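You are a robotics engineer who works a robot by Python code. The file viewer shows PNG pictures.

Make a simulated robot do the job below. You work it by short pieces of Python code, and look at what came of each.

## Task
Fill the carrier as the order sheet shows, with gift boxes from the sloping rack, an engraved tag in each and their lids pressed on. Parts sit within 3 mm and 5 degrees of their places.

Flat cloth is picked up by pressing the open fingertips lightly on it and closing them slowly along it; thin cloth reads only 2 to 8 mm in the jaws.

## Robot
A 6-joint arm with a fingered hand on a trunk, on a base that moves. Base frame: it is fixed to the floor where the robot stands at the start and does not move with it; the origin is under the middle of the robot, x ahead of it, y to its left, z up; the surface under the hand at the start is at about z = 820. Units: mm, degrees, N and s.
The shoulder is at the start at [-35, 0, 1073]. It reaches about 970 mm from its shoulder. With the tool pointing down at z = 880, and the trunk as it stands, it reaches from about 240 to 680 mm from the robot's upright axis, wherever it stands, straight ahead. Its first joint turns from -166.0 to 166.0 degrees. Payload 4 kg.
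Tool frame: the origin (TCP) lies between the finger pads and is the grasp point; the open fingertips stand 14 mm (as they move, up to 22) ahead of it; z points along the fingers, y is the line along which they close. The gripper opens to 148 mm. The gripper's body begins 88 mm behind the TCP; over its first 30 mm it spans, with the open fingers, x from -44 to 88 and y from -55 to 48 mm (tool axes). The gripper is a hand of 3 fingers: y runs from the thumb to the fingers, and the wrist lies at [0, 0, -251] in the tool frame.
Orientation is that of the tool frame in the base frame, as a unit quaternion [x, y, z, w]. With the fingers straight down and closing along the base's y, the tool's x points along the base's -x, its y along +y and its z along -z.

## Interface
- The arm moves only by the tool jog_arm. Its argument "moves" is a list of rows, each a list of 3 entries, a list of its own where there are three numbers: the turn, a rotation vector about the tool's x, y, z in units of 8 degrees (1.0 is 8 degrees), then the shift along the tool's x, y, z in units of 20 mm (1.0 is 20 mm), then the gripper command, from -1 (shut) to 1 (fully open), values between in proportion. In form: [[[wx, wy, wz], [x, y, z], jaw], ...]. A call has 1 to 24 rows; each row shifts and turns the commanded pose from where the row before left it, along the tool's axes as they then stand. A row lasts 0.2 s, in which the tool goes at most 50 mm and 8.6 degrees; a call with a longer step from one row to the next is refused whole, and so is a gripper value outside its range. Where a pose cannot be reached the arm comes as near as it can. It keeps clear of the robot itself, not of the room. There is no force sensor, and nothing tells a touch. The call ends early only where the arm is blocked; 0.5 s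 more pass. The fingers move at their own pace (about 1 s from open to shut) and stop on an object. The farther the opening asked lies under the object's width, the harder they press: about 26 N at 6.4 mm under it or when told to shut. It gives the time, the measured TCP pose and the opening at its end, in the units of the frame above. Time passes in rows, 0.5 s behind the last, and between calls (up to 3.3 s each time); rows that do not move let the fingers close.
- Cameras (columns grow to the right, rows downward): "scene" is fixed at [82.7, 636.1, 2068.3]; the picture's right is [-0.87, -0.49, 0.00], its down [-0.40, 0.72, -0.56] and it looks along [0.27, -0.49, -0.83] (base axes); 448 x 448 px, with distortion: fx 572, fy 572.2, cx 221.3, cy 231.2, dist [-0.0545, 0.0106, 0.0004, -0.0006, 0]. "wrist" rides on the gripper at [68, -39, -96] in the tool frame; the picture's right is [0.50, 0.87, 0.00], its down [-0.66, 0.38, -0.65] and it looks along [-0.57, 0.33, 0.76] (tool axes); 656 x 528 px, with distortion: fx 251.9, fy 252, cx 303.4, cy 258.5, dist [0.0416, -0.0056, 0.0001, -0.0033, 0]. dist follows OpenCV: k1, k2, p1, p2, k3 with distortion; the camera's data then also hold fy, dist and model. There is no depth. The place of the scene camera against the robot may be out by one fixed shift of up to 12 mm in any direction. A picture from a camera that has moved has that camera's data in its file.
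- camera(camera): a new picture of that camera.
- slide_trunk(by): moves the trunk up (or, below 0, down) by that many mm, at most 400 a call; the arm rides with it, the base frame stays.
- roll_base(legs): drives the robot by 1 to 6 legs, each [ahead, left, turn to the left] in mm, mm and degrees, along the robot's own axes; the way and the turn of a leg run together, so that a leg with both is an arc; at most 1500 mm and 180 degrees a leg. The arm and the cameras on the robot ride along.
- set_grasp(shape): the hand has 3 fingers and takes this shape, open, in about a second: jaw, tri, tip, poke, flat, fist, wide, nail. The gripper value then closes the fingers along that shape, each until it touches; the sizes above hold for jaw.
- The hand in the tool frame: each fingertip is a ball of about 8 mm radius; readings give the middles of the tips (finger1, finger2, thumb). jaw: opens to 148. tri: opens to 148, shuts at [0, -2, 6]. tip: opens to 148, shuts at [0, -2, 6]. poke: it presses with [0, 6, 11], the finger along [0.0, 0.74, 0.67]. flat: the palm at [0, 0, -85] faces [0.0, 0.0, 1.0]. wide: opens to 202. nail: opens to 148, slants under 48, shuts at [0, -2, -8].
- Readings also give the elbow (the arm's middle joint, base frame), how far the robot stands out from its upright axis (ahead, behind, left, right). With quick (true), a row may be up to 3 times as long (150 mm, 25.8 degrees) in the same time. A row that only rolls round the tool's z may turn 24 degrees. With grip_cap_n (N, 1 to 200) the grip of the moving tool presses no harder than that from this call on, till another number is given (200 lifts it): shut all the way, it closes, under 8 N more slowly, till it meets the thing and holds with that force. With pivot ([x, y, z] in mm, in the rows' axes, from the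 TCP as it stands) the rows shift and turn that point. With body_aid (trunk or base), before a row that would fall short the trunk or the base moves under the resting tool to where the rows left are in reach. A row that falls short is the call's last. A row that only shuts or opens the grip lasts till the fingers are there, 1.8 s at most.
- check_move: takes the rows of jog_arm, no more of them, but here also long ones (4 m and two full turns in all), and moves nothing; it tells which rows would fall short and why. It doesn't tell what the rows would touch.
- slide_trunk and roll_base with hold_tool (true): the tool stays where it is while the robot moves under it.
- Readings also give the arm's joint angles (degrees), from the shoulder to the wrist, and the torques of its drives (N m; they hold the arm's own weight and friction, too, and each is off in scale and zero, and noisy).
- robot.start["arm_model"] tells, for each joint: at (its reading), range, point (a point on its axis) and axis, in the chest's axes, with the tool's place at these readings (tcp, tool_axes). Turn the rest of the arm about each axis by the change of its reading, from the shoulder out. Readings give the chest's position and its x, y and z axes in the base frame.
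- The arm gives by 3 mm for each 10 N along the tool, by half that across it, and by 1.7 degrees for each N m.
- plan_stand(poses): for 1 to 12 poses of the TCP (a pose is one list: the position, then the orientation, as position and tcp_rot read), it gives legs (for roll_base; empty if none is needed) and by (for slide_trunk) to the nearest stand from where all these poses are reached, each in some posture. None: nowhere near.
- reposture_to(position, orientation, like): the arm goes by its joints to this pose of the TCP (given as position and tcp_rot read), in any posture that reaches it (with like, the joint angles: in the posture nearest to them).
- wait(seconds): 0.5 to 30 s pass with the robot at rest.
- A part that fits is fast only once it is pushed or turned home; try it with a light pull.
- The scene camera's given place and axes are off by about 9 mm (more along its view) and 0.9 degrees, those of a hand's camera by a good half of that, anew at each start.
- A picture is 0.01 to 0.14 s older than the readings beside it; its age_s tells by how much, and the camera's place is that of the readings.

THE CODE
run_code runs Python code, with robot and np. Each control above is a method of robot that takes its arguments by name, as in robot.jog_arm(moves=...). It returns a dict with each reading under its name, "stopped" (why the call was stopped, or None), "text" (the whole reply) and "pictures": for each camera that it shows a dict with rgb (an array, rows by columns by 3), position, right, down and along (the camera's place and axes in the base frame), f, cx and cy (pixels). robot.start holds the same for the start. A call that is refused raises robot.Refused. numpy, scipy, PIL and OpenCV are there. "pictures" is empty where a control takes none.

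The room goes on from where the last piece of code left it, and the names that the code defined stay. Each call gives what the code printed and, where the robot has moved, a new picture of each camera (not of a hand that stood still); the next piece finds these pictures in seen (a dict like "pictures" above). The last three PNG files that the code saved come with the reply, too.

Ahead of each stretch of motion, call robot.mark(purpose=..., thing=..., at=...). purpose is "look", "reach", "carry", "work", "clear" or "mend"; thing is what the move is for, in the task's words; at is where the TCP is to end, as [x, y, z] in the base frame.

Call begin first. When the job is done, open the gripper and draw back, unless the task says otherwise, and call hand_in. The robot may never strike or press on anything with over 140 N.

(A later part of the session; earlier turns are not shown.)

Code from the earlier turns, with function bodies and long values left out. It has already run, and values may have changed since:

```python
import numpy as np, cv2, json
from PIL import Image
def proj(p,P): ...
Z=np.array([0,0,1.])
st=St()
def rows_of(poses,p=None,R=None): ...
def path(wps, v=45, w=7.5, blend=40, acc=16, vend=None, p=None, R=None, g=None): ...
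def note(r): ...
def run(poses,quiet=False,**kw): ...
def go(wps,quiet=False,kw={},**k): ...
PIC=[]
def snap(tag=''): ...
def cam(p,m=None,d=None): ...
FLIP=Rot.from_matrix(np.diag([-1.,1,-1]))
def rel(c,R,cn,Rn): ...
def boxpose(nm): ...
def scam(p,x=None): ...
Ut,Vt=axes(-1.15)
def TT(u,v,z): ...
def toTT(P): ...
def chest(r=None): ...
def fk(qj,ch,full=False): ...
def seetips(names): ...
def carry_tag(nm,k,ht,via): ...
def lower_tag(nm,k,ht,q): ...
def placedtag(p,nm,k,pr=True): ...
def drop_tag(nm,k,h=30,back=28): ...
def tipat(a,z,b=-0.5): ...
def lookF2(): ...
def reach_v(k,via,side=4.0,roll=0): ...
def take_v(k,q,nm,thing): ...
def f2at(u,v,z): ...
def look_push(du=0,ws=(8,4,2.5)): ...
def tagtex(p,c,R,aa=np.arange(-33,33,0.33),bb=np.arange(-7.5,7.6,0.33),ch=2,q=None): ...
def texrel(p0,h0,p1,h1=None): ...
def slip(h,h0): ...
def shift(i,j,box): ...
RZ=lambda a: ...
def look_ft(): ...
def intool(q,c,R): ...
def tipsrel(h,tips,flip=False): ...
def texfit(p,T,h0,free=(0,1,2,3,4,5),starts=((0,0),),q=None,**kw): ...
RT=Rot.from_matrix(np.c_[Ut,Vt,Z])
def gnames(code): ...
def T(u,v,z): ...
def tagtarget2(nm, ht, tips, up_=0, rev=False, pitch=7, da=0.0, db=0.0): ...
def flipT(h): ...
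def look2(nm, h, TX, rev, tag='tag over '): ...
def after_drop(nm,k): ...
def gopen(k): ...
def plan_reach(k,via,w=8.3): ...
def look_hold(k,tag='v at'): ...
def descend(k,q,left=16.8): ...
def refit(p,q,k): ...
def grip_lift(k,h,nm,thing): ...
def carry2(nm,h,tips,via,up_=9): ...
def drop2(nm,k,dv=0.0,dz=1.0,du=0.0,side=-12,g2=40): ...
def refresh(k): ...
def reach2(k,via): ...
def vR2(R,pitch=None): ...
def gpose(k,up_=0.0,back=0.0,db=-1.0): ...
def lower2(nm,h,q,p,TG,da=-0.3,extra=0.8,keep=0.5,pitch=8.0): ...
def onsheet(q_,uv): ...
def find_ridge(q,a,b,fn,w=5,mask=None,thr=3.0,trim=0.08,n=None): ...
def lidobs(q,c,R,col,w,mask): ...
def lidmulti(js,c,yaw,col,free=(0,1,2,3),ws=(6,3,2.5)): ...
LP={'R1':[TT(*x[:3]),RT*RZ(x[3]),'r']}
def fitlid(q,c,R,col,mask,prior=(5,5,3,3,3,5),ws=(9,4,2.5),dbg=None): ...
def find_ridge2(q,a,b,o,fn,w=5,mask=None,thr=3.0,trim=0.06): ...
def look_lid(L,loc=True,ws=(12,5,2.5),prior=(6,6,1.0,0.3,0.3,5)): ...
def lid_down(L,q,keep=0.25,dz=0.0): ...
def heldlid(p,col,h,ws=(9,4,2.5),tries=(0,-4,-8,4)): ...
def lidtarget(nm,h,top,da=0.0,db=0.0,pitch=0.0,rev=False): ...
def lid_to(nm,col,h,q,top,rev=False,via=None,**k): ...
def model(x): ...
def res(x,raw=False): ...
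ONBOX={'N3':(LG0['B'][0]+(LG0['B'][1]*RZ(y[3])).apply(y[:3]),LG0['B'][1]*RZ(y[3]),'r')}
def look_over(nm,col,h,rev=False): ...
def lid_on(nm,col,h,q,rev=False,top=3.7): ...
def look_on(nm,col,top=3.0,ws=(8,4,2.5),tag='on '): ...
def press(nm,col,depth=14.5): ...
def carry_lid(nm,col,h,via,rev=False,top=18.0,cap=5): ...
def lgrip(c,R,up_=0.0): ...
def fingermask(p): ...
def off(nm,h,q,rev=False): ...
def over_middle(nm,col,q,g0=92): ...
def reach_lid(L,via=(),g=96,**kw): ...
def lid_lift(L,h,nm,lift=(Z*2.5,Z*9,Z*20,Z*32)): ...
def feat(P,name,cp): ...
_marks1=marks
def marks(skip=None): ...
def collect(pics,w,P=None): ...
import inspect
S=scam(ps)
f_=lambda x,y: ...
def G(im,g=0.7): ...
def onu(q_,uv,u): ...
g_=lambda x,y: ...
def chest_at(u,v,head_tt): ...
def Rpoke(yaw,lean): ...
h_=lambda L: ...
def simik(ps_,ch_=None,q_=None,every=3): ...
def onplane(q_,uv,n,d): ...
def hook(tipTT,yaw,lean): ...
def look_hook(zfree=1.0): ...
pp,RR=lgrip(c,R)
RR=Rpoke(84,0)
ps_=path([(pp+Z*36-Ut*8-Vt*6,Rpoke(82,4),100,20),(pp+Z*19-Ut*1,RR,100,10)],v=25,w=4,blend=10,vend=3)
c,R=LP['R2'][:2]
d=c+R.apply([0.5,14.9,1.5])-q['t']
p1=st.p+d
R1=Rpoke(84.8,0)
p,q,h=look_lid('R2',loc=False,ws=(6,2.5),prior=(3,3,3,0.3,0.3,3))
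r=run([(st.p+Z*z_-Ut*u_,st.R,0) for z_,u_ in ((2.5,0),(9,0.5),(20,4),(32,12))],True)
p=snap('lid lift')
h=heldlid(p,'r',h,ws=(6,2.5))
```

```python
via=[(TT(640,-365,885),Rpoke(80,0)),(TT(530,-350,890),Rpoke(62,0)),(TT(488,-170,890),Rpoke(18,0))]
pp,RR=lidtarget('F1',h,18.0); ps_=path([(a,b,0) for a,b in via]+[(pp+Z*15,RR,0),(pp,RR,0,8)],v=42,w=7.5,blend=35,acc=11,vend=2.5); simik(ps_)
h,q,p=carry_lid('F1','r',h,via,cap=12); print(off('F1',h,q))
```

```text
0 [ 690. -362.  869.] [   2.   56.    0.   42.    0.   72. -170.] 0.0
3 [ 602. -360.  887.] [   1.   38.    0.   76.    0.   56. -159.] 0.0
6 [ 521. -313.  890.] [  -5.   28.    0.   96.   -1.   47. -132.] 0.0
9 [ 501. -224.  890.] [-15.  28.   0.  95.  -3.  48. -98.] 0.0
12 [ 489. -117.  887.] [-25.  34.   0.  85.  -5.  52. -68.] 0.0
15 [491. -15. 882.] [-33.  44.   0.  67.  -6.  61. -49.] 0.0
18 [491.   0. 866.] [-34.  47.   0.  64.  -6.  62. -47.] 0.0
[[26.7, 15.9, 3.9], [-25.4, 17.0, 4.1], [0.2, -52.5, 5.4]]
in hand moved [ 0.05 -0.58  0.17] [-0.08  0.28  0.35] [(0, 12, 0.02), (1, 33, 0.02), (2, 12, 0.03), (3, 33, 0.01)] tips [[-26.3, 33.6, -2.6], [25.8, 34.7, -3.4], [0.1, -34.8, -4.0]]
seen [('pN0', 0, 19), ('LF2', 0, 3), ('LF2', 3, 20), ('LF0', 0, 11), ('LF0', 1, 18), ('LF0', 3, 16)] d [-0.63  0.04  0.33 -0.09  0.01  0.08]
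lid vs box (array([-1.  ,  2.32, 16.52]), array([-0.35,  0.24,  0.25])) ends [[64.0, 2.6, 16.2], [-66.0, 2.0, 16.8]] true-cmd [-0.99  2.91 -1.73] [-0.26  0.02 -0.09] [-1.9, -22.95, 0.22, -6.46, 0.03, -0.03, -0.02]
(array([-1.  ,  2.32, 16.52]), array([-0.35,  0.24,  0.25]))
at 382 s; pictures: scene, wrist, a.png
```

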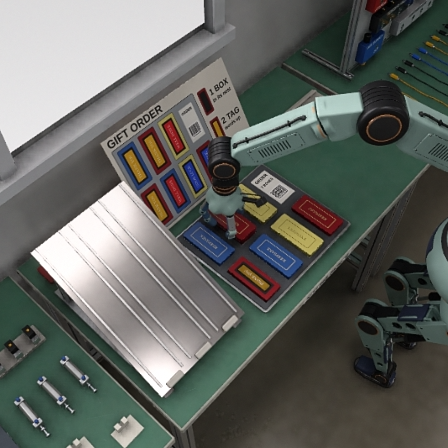

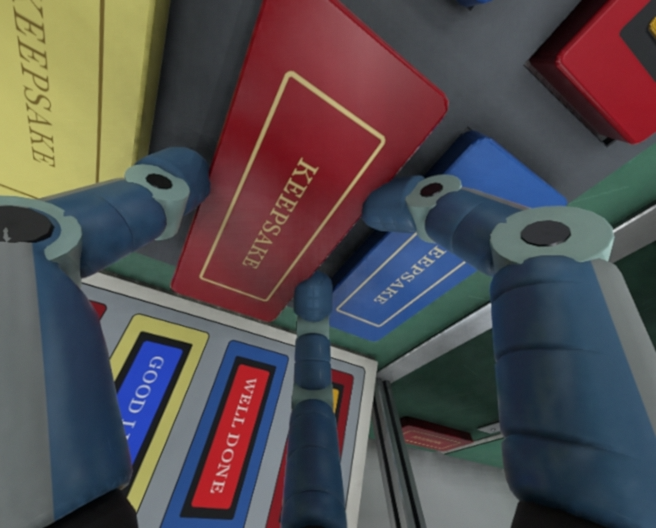

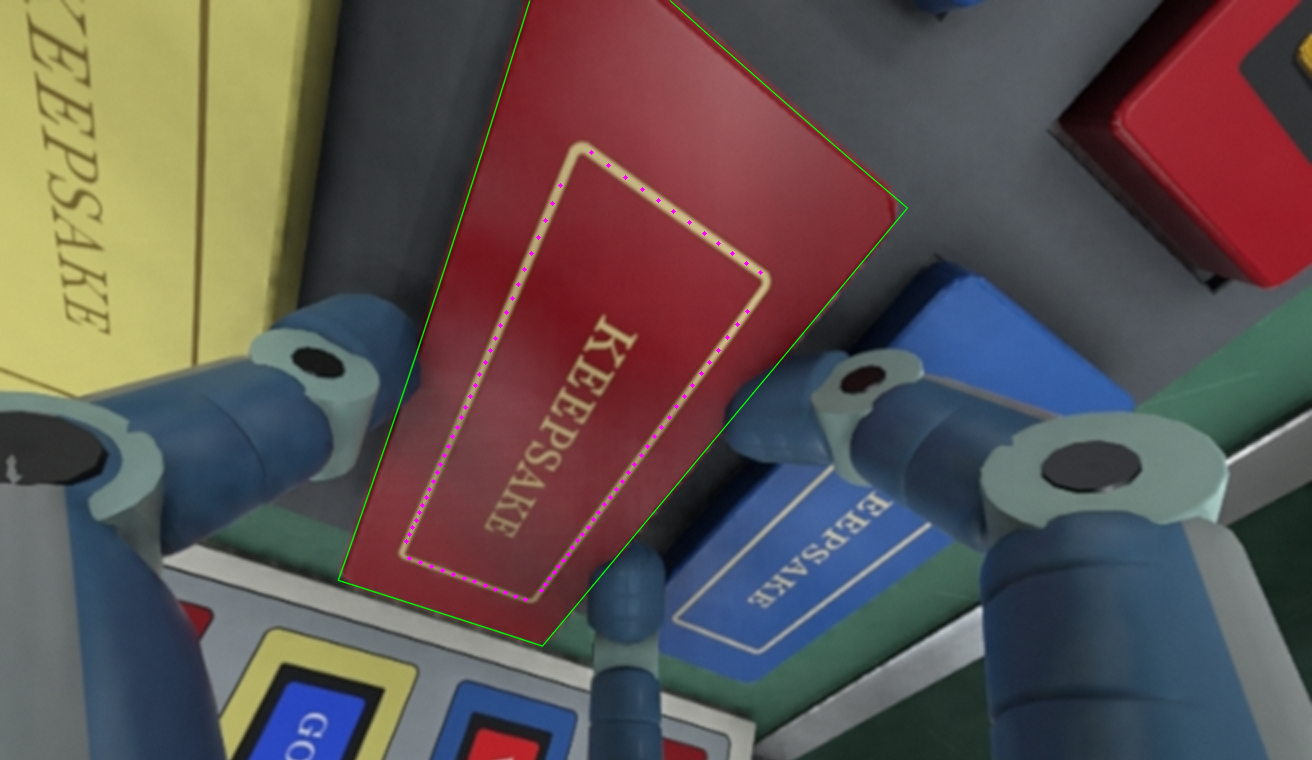

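```python
h,q,p=lid_to('F1','r',h,q,13.4); print(off('F1',h,q))
```

```text
move [ 1.  -2.3 -3. ]
in hand moved [-0. -0.  0.] [-0.01  0.01 -0.  ] [(0, 12, 0.02), (1, 33, 0.02), (2, 12, 0.03), (3, 33, 0.01)] tips [[-26.3, 33.6, -2.6], [25.8, 34.7, -3.4], [0.1, -34.8, -4.0]]
seen [('pN0', 0, 9), ('LF2', 0, 3), ('LF2', 3, 20), ('LF0', 0, 12), ('LF0', 1, 18), ('LF0', 3, 15)] d [ 0.01  0.05  1.33 -0.03 -0.01  0.02]
lid vs box (array([ 0.34, -0.4 , 14.51]), array([-0.3 ,  0.14,  0.26])) ends [[65.3, -0.1, 14.3], [-64.7, -0.7, 14.7]] true-cmd [-0.73  2.51 -0.72] [-0.52  0.23  0.17] [-1.68, -21.96, 0.02, -6.18, 0.04, 0.0, -0.02]
(array([ 0.34, -0.4 , 14.51]), array([-0.3 ,  0.14,  0.26]))
at 383 s; pictures: scene, wrist, a.png
```

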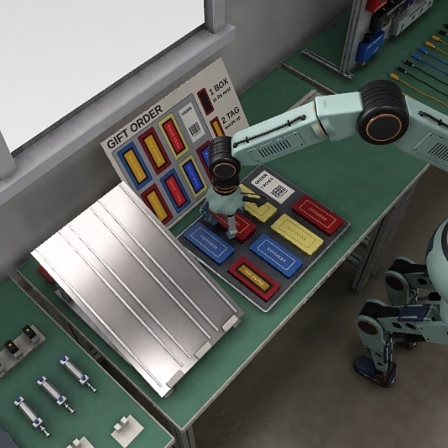

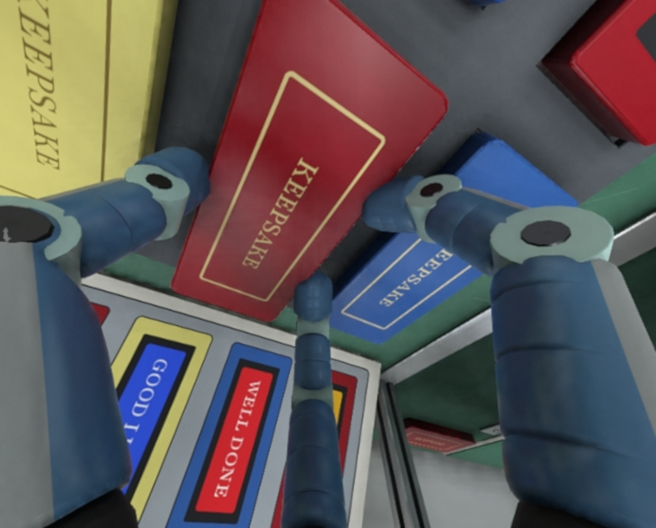

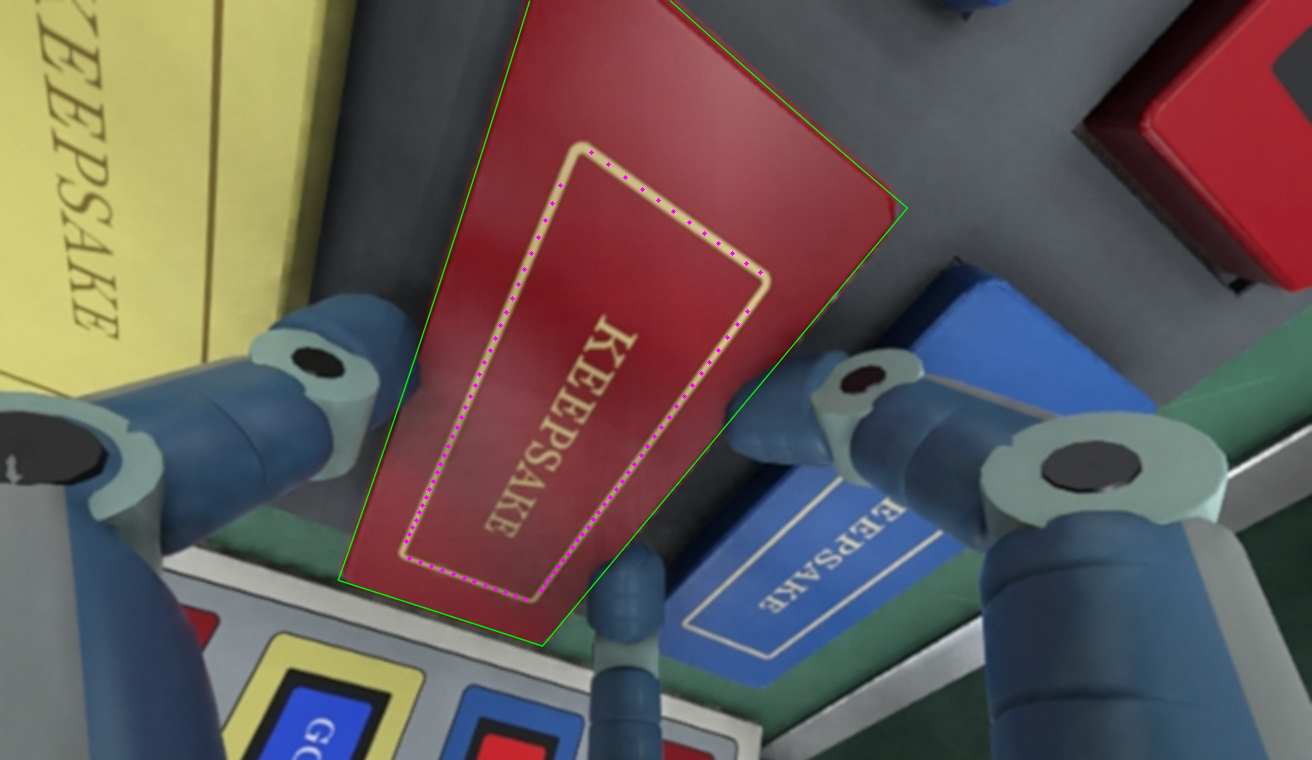

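```python
h,q,p=lid_on('F1','r',h,q,top=4.0)
```

```text
move [ -0.3   0.4 -10.4]
[[26.7, 15.9, 3.9], [-25.4, 17.0, 4.1], [0.2, -52.5, 5.4]]
in hand moved [-0.09  0.    0.19] [0.15 0.45 0.11] [(0, 12, 0.01), (1, 33, 0.02), (2, 12, 0.03), (3, 33, 0.01)] tips [[-26.2, 33.6, -3.1], [25.9, 34.6, -3.4], [0.2, -34.9, -4.1]]
seen [('LF2', 3, 19), ('LF0', 0, 12), ('LF0', 1, 19), ('LF0', 3, 16)] d [-0.6  -0.44  0.87 -0.06  0.    0.02]
lid vs box (array([-0.11, -0.42,  4.24]), array([ 0.22,  0.24, -0.2 ])) ends [[64.9, -0.6, 4.0], [-65.1, -0.2, 4.5]] true-cmd [-0.67  2.09 -0.65] [-0.5   0.01 -0.14] [-2.07, -21.25, 0.04, -5.98, -0.13, -0.14, 0.06]
at 385 s; pictures: scene, wrist, a.png
```

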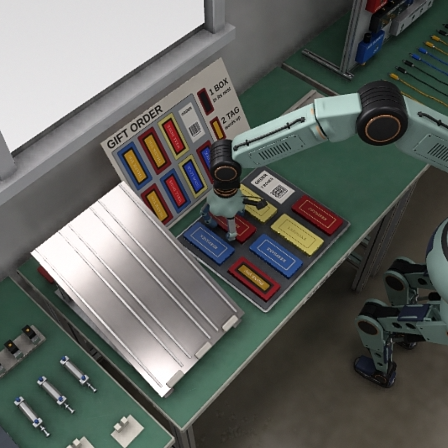

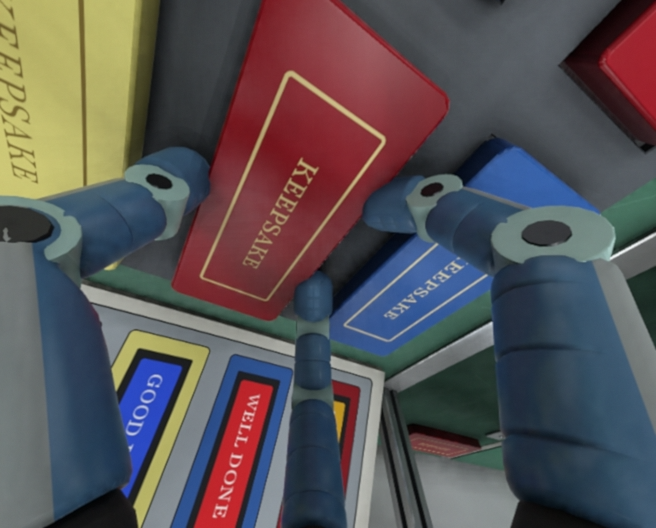

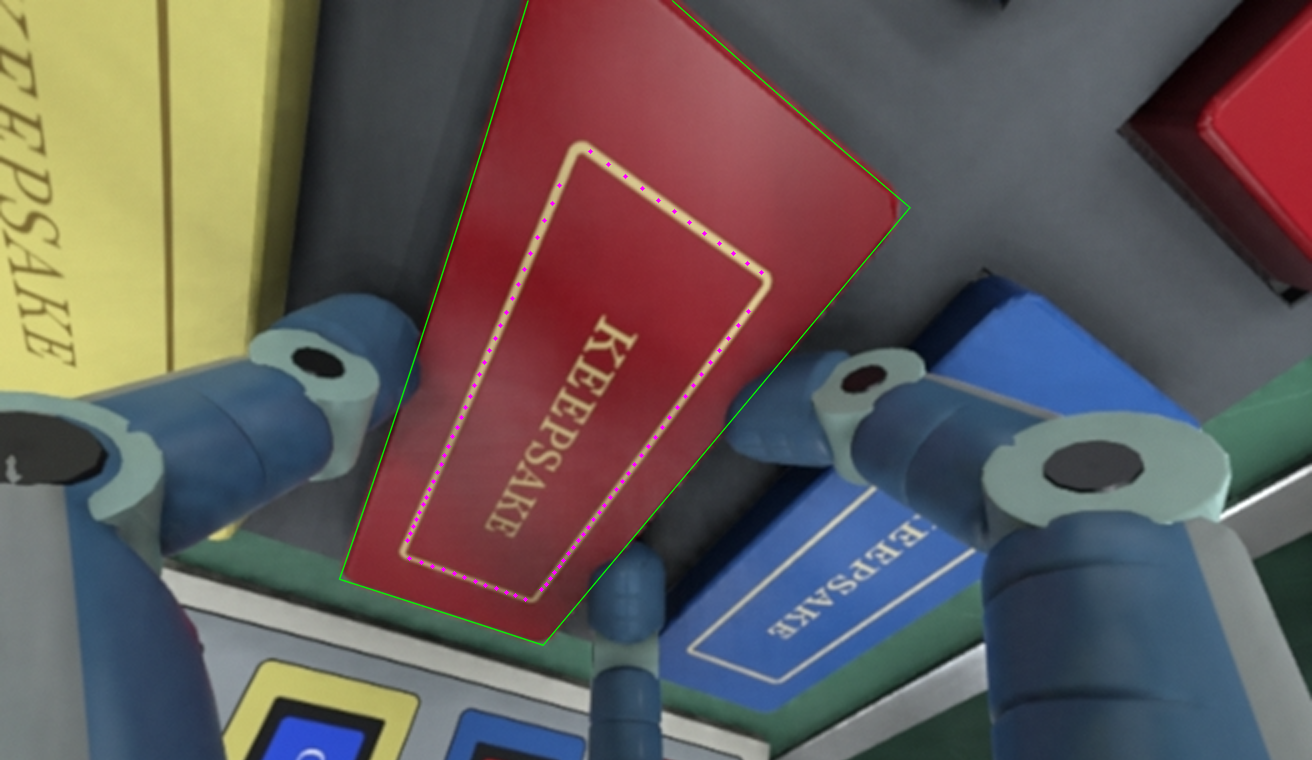

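```python
p,q=over_middle('F1','r',q,g0=97)
```

```text
F1 lid vs box (array([-0.11, -0.61,  4.41]), array([-0.12, -0.08, -0.29])) [(0, 8, 0.01), (1, 14, 0.02), (2, 12, 0.02), (3, 6, 0.03)] TCP over lid [ 0.8  1.3 15.1] true-cmd [-0.   2.7 -1.1] [-2.02, -22.13, 0.05, -6.58, 0.01, 0.03, 0.07]
at 387 s; pictures: scene, wrist, a.png
```

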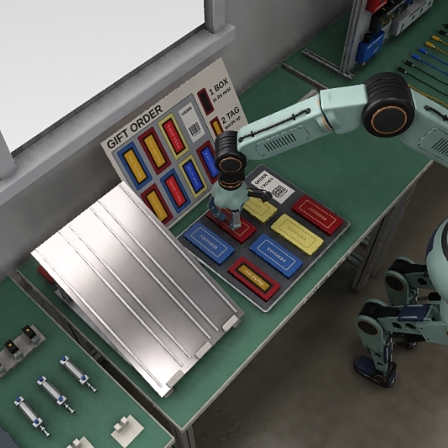

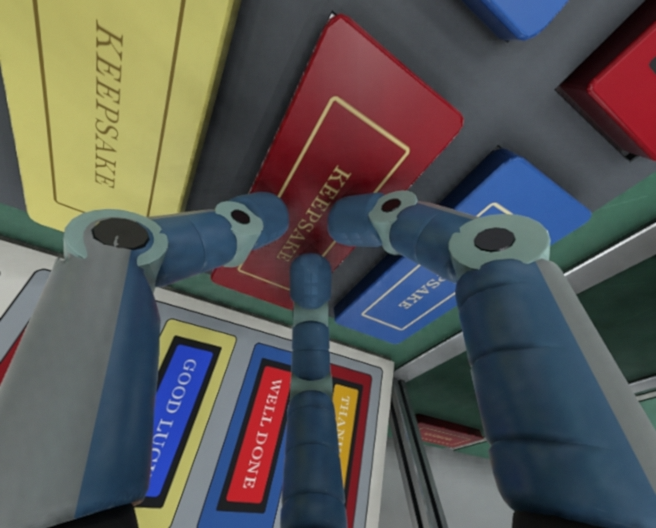

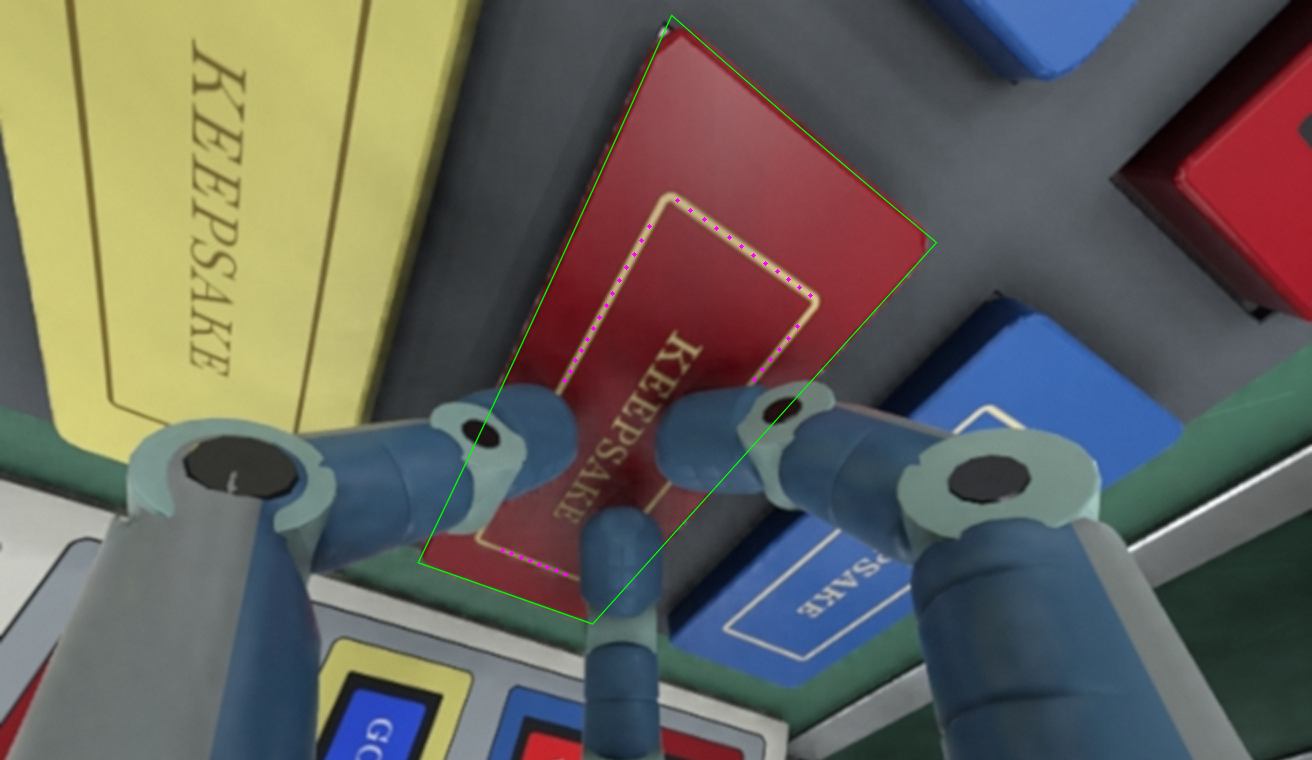

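```python
p,q=press('F1','r',14.5)
```

```text
F1 lid vs box (array([-0.29, -0.28,  3.08]), array([-0.19,  0.03, -0.2 ])) [(0, 9, 0.03), (1, 13, 0.02), (2, 12, 0.01), (3, 7, 0.03)] TCP over lid [ 0.9  0.7 12.7] true-cmd [-0.   2.6  9.6] [-0.38, -8.8, 0.04, -0.17, 0.12, -0.34, -0.02]
torque change [ 1.6 13.3 -0.   6.4  0.1 -0.4 -0.1] [[17.8, 9.6, 4.8], [-18.0, 11.2, 5.3], [-0.1, -21.0, 4.3]]
F1 lid vs box (array([-0.42, -0.21,  3.33]), array([-0.18,  0.05, -0.18])) [(0, 10, 0.03), (1, 13, 0.02), (2, 12, 0.03), (3, 9, 0.03)] TCP over lid [ 0.3  0.3 17. ] true-cmd [-0.7  2.3 -1.3] [-1.84, -21.68, 0.05, -6.49, 0.1, 0.03, 0.02]
at 390 s; pictures: scene, wrist, a.png
```

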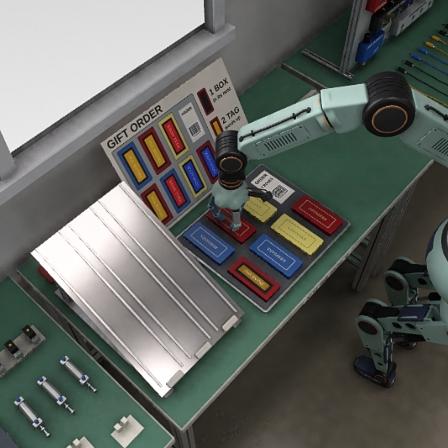

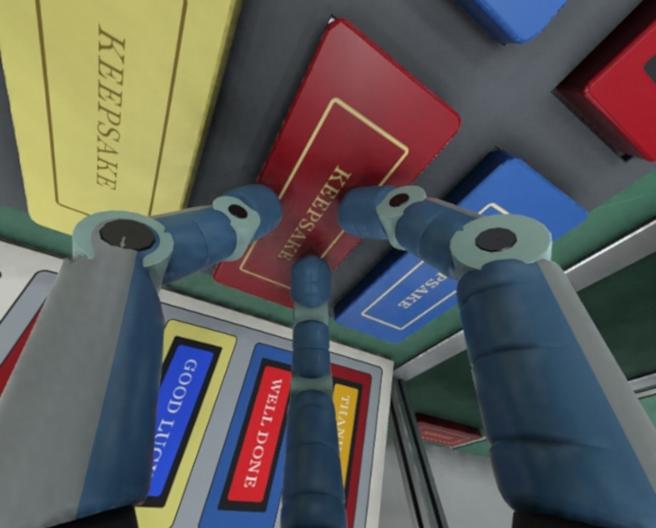

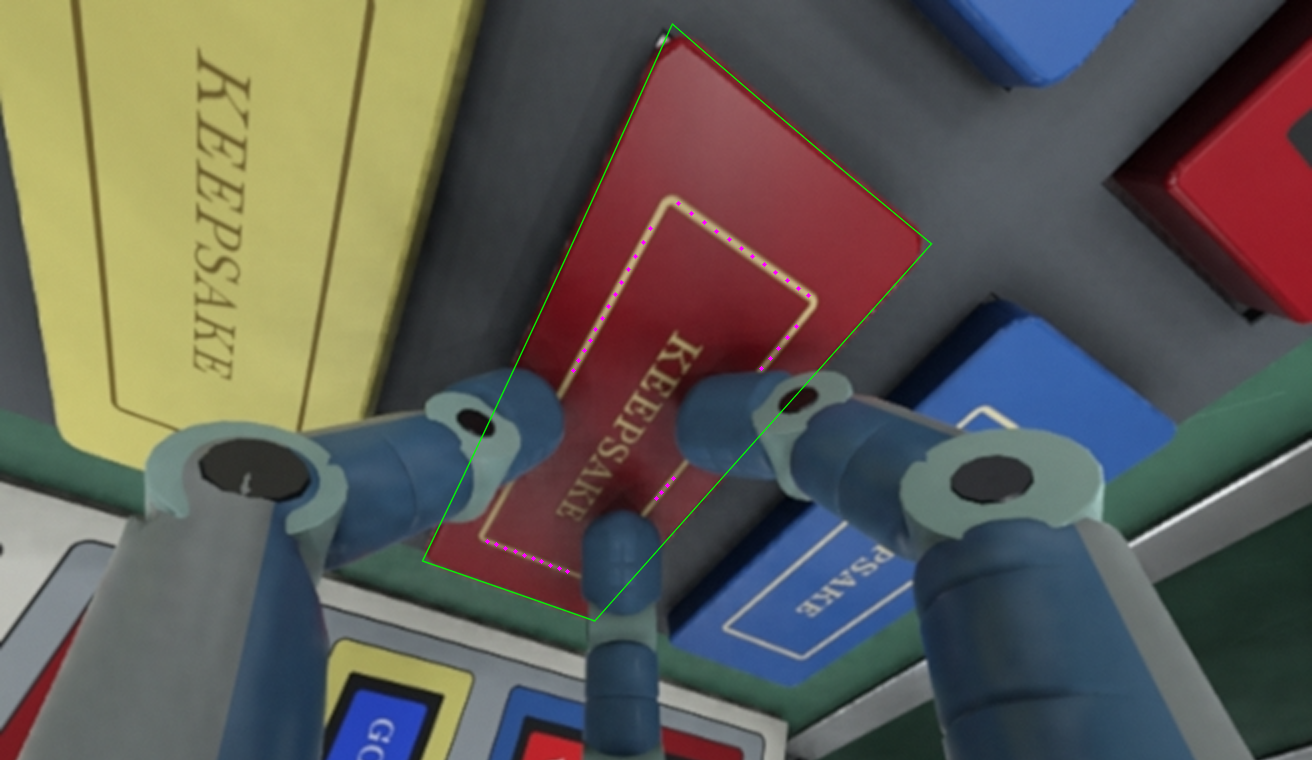

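```python
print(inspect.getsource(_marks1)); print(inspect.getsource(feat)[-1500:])
print({k:[np.round(x,2).tolist() for x in rel(v[0],v[1],*boxpose(k))] for k,v in ONBOX.items()})
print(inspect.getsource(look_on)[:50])
```

```text
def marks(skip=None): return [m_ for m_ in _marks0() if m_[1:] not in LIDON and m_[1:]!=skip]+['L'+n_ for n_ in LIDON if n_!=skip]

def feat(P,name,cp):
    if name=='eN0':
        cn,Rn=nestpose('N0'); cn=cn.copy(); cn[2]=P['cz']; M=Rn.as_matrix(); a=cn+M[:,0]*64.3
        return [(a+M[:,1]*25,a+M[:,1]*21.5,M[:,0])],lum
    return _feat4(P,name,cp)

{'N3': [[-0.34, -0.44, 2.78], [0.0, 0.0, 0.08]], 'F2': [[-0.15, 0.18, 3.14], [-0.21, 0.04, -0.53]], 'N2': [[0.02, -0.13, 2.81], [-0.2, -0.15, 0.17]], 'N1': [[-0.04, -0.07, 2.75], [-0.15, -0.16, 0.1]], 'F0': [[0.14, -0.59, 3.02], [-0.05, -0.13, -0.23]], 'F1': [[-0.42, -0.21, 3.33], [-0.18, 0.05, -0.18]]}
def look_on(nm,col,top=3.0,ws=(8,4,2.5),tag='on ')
at 390 s; pictures: none, as the robot has not moved
```

```python
r=robot.camera(camera='scene'); ps2=r['pictures']['scene']; S2=scam(ps2)
qj=np.array(st.last['joint angles']); P_,Q_,JJ=fk(qj,chest(),True); print(toTT(P_).round(1),toTT(st.mp).round(1),[toTT(j[0]).round(0).tolist() for j in JJ])
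def zoomdraw(S_,x0,x1,y0,y1,s,polys,name):
    im=cv2.resize(G(S_['rgb'][y0:y1,x0:x1],0.55),None,fx=s,fy=s,interpolation=cv2.INTER_CUBIC)
    for P,col in polys:
        uv=(proj(S_,np.array(P))+0.5-[x0,y0])*s-0.5; cv2.polylines(im,[(uv*16).astype(np.int32)],False,col,1,cv2.LINE_AA,4)
    Image.fromarray(im).save(name)
def circ(c,n,r_):
    a=np.cross(n,[0.3,0.5,0.1]); a/=np.linalg.norm(a); b=np.cross(n,a); t=np.linspace(0,2*np.pi,40)[:,None]; return c+r_*(np.cos(t)*a+np.sin(t)*b)
W_=st.mp+st.mR.apply([0,0,-251]); ax6=JJ[5][1]; print(toTT(ax6))
zoomdraw(S2,195,300,110,230,10,[],'a.png')
zoomdraw(S2,195,300,110,230,10,[(circ(W_+ax6*35,ax6,33),(255,0,0)),(circ(W_-ax6*35,ax6,33),(255,255,0)),(circ(W_-Z*62,Z,33),(0,255,0)),(circ(W_-Z*85,Z,33),(0,255,255)),(circ(st.mp+Z*110,Z,48),(255,0,255)),([W_,st.mp],(255,255,255)),([W_,JJ[3][0]],(255,255,255))],'b.png')
```

```text
[491.4 -16.6 866.9] [490.3 -16.7 865.5] [[-32.0, -413.0, 908.0], [-4.0, -410.0, 1073.0], [70.0, -359.0, 1141.0], [258.0, -223.0, 1268.0], [345.0, -150.0, 1242.0], [493.0, -16.0, 1118.0], [493.0, -16.0, 1048.0]]
[-0.66694267  0.74512331  0.00455174]
at 390 s; pictures: a.png, b.png
```

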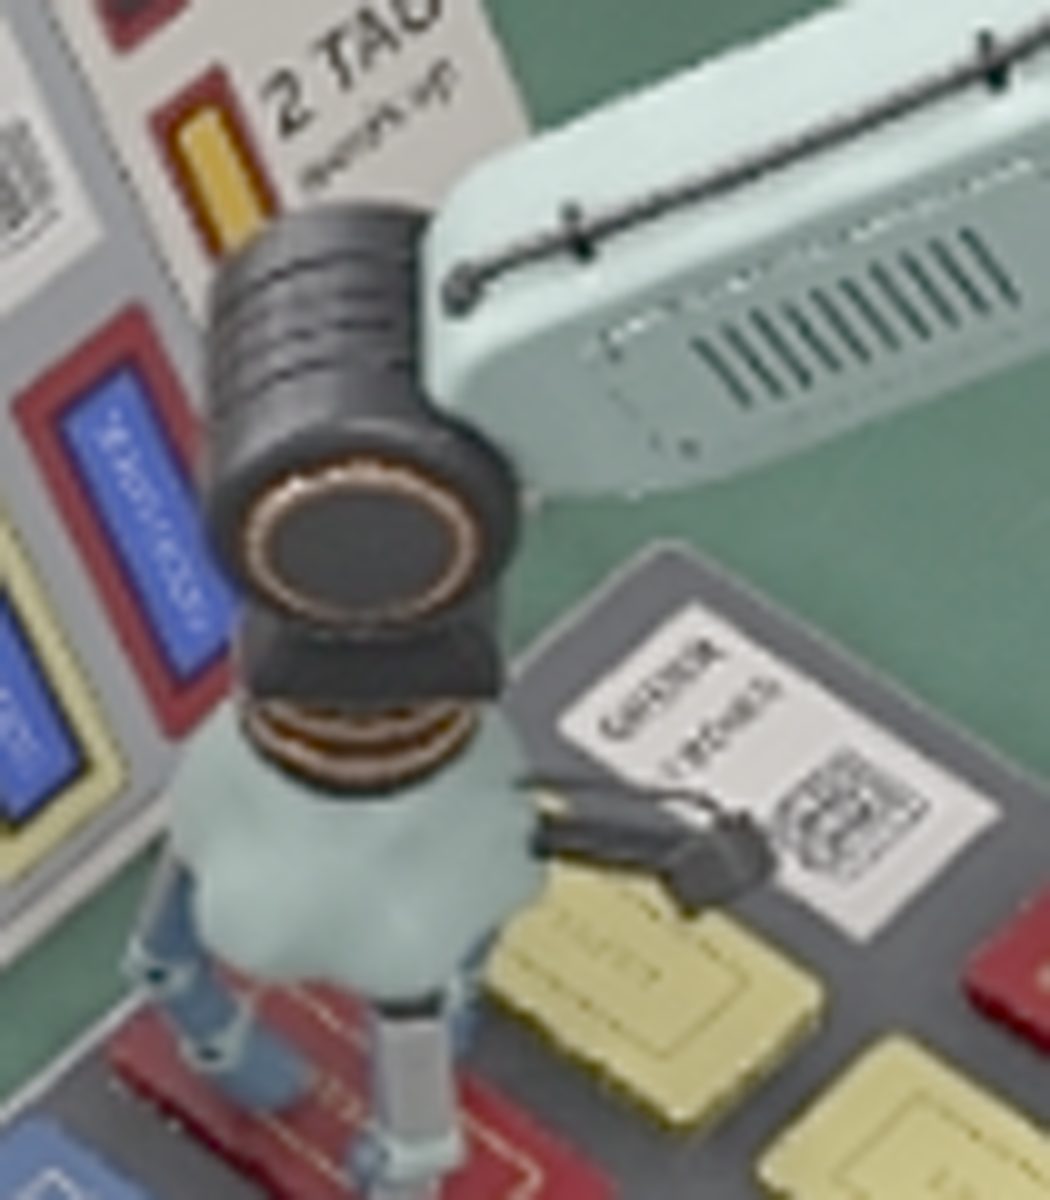

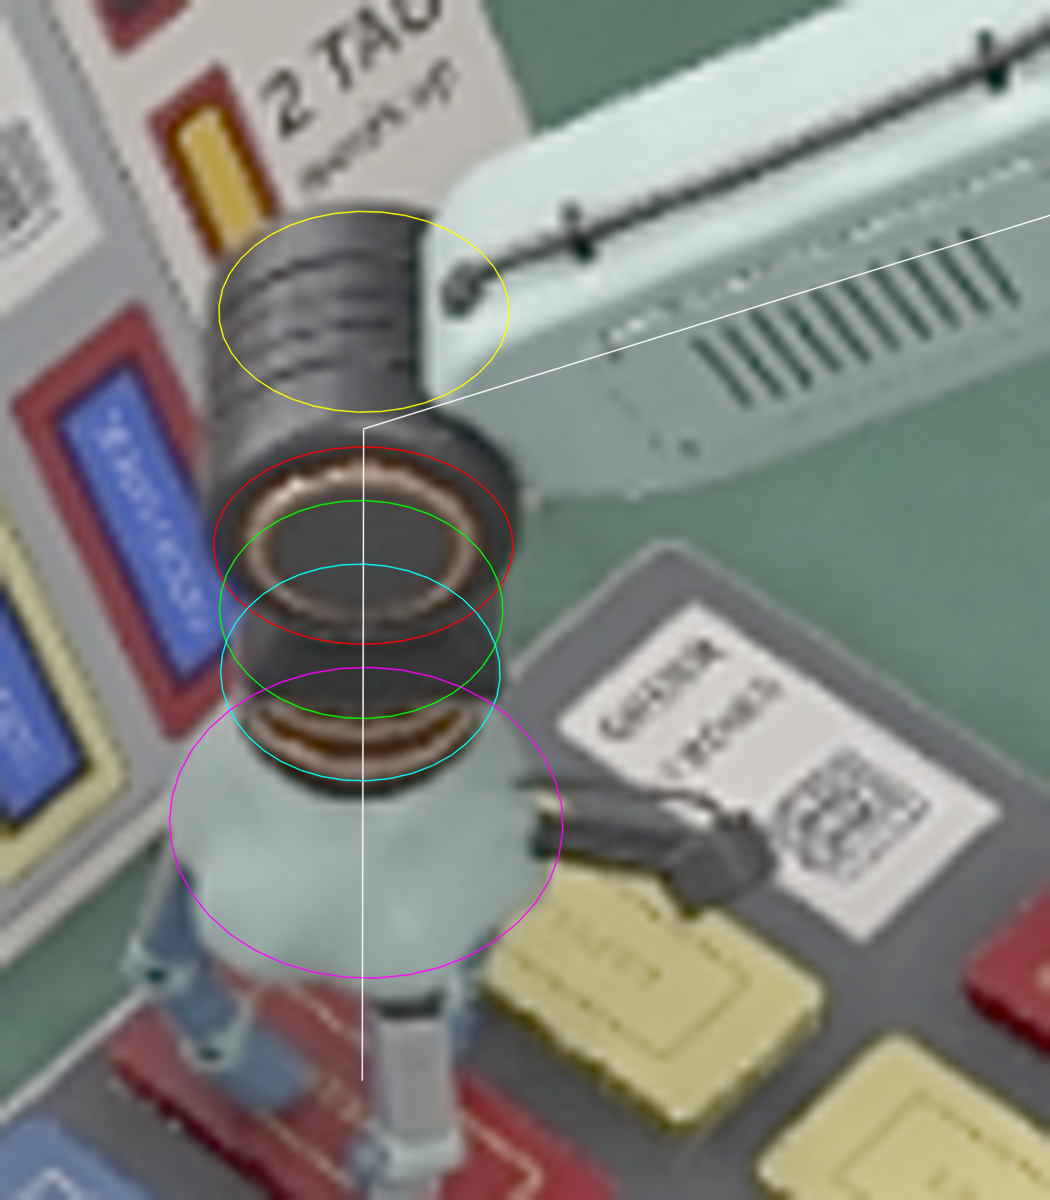

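```python
X3=TT(737,349,833); L_=[]
for i,p_ in enumerate(PIC):
    q_=cam(p_); uv=proj(q_,X3[None])[0]; C_=toTT(q_['position'])
    if 3<uv[0]<653 and 3<uv[1]<525 and C_[2]<975 and C_[1]<150: L_.append((i,uv.round().astype(int).tolist(),int(np.linalg.norm(q_['position']-X3))))
print(sorted(L_,key=lambda x:x[2])[:25])
RK=[TT(680,159,1024),TT(680,431,1024),TT(580,431,1024-100*0.4)]
def ov(i,box,s,name,polys):
    q_=cam(PIC[i]); zoomdraw(q_,*box,s,[(np.vstack([np.linspace(P[k],P[k+1],10) for k in range(len(P)-1)]),col) for P,col in polys],name)
lid3=lambda c,yaw:[c+(RT*RZ(yaw)).apply([a*65.7,b*29.7,0]) for a,b in ((1,1),(1,-1),(-1,-1),(-1,1),(1,1))]
foot=[TT(500,400,825),TT(684,400,825),TT(684,424,825),TT(500,424,825)]
ov(200,(320,560,330,528),5,'a.png',[(RK,(255,0,0)),(lid3(X3,90),(0,255,0)),(foot,(0,255,255)),([TT(809,200,821),TT(809,700,821)],(255,255,0))])
ov(2,(150,450,180,460),4,'b.png',[(RK,(255,0,0)),([TT(809,200,821),TT(809,700,821)],(255,255,0)),([TT(775,200,1130),TT(775,700,1130)],(255,0,255)),([TT(775,200,1092),TT(775,700,1092)],(255,0,255))])
ov(25,(100,450,180,500),3,'c.png',[(RK,(255,0,0)),([TT(809,200,821),TT(809,700,821)],(255,255,0)),([TT(775,200,1130),TT(775,700,1130)],(255,0,255)),([TT(775,200,1092),TT(775,700,1092)],(255,0,255))])
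```

```text
[(94, [561, 375], 422), (115, [547, 320], 427), (114, [539, 321], 429), (31, [388, 439], 441), (29, [382, 432], 443), (196, [383, 430], 443), (30, [382, 433], 444), (195, [382, 422], 444), (193, [380, 424], 447), (194, [379, 424], 447), (32, [381, 409], 451), (198, [389, 422], 454), (197, [389, 419], 455), (199, [388, 418], 455), (200, [388, 418], 455), (121, [646, 352], 482), (122, [612, 325], 486), (213, [433, 446], 499), (211, [426, 439], 500), (212, [428, 440], 501), (23, [434, 456], 502), (22, [431, 448], 504), (24, [424, 426], 511), (214, [437, 436], 515), (215, [438, 437], 515)]
at 390 s; pictures: a.png, b.png, c.png
```

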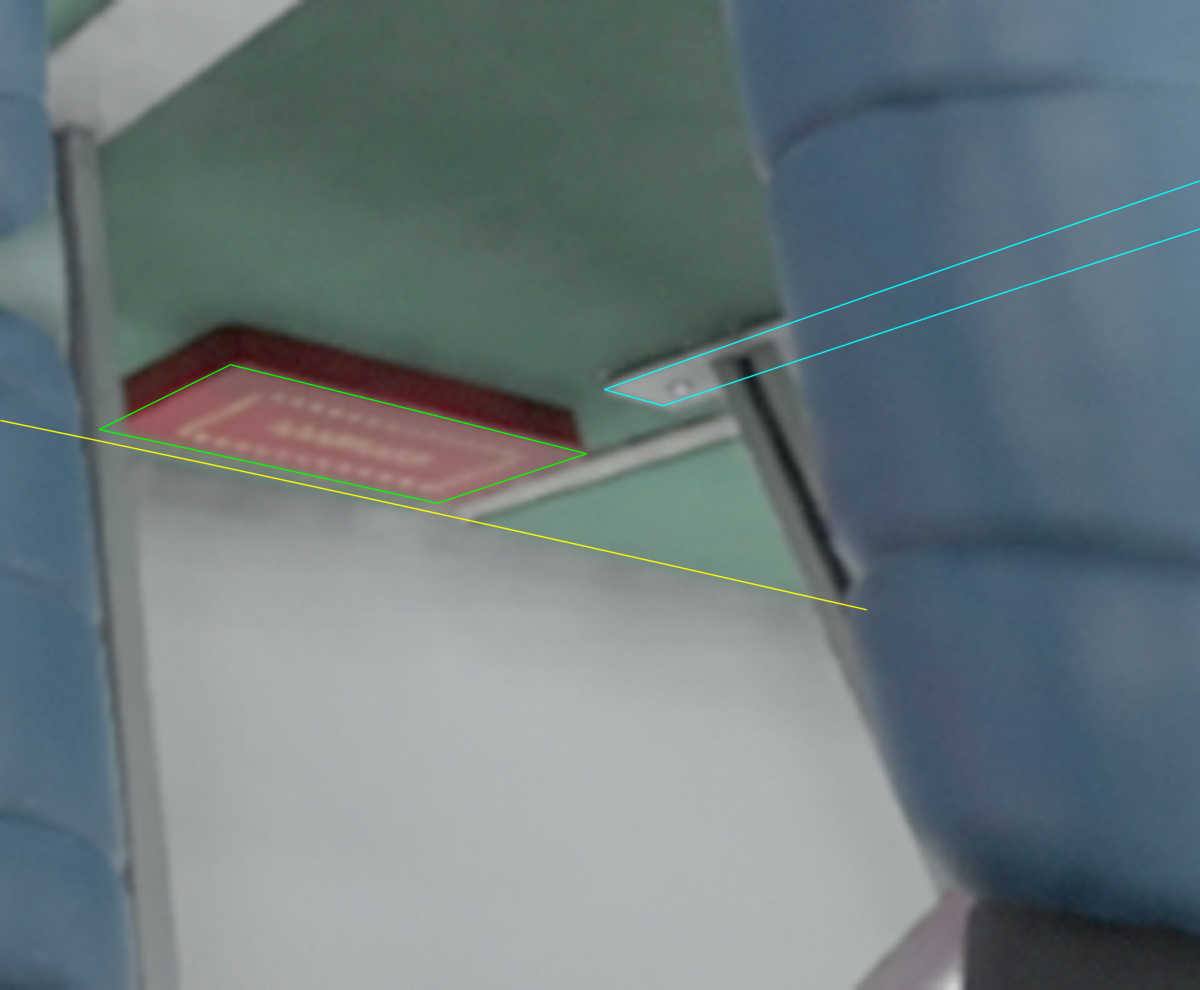

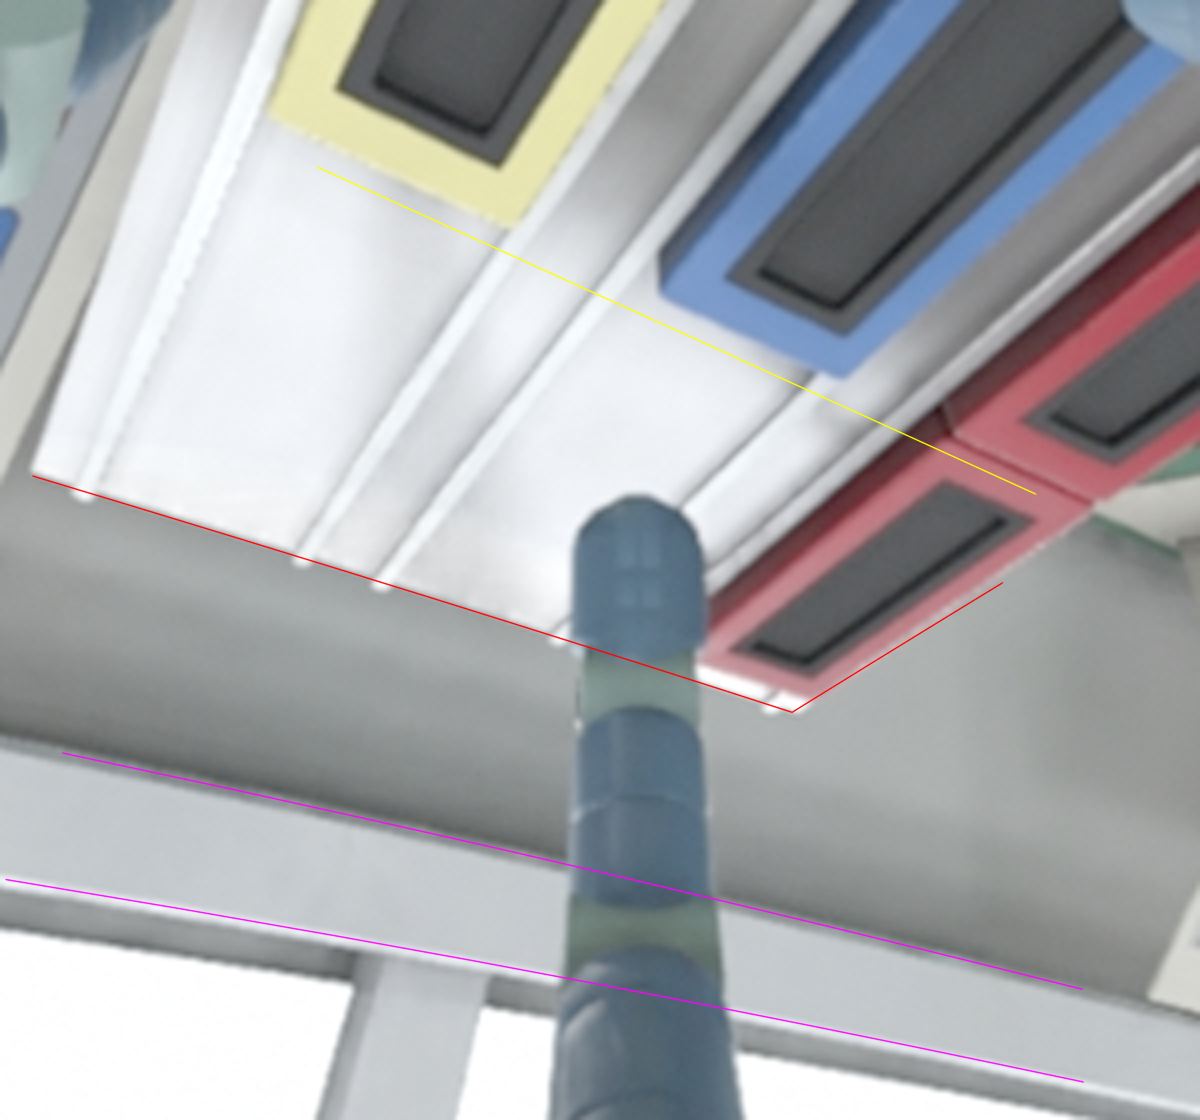

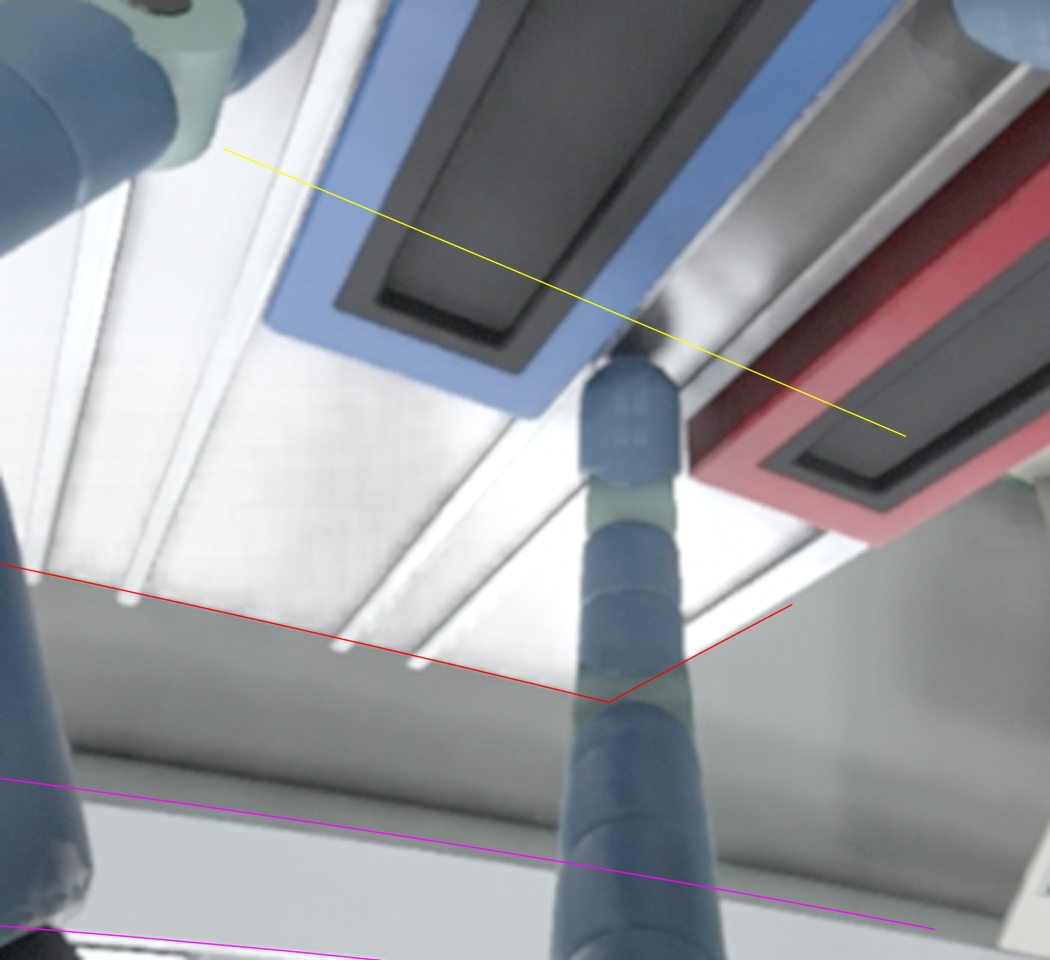

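```python
def box3(u0,u1,v0,v1,z0,z1): 
    B=[TT(u,v,z) for z in (z0,z1) for u,v in ((u0,v0),(u1,v0),(u1,v1),(u0,v1),(u0,v0))]; return B
zoomdraw(S2,0,90,280,400,9,[(box3(600,655,515,700,821,876),(255,0,0))],'a.png')
ov(16,(330,656,0,330),3,'b.png',[(box3(600,655,515,700,821,876),(255,0,0))])
ov(33,(230,560,60,330),3,'c.png',[(box3(600,655,515,700,821,876),(255,0,0))])
Sx=dict(S); Sx['position']=S['position']-np.array([-94.9,-314.9,0])
print(onplane(Sx,[g_(636,440),g_(660,350),g_(700,302),g_(610,510)],np.array([0,1.,0]),0).round(0))
print(robot.start['stands out'])
```

```text
[[ 42.   0. 699.]
 [ 59.   0. 805.]
 [ 52.  -0. 868.]
 [ 32.   0. 603.]]
[312.0, 302.0, 356.0, 349.0]
at 390 s; pictures: a.png, b.png, c.png
```

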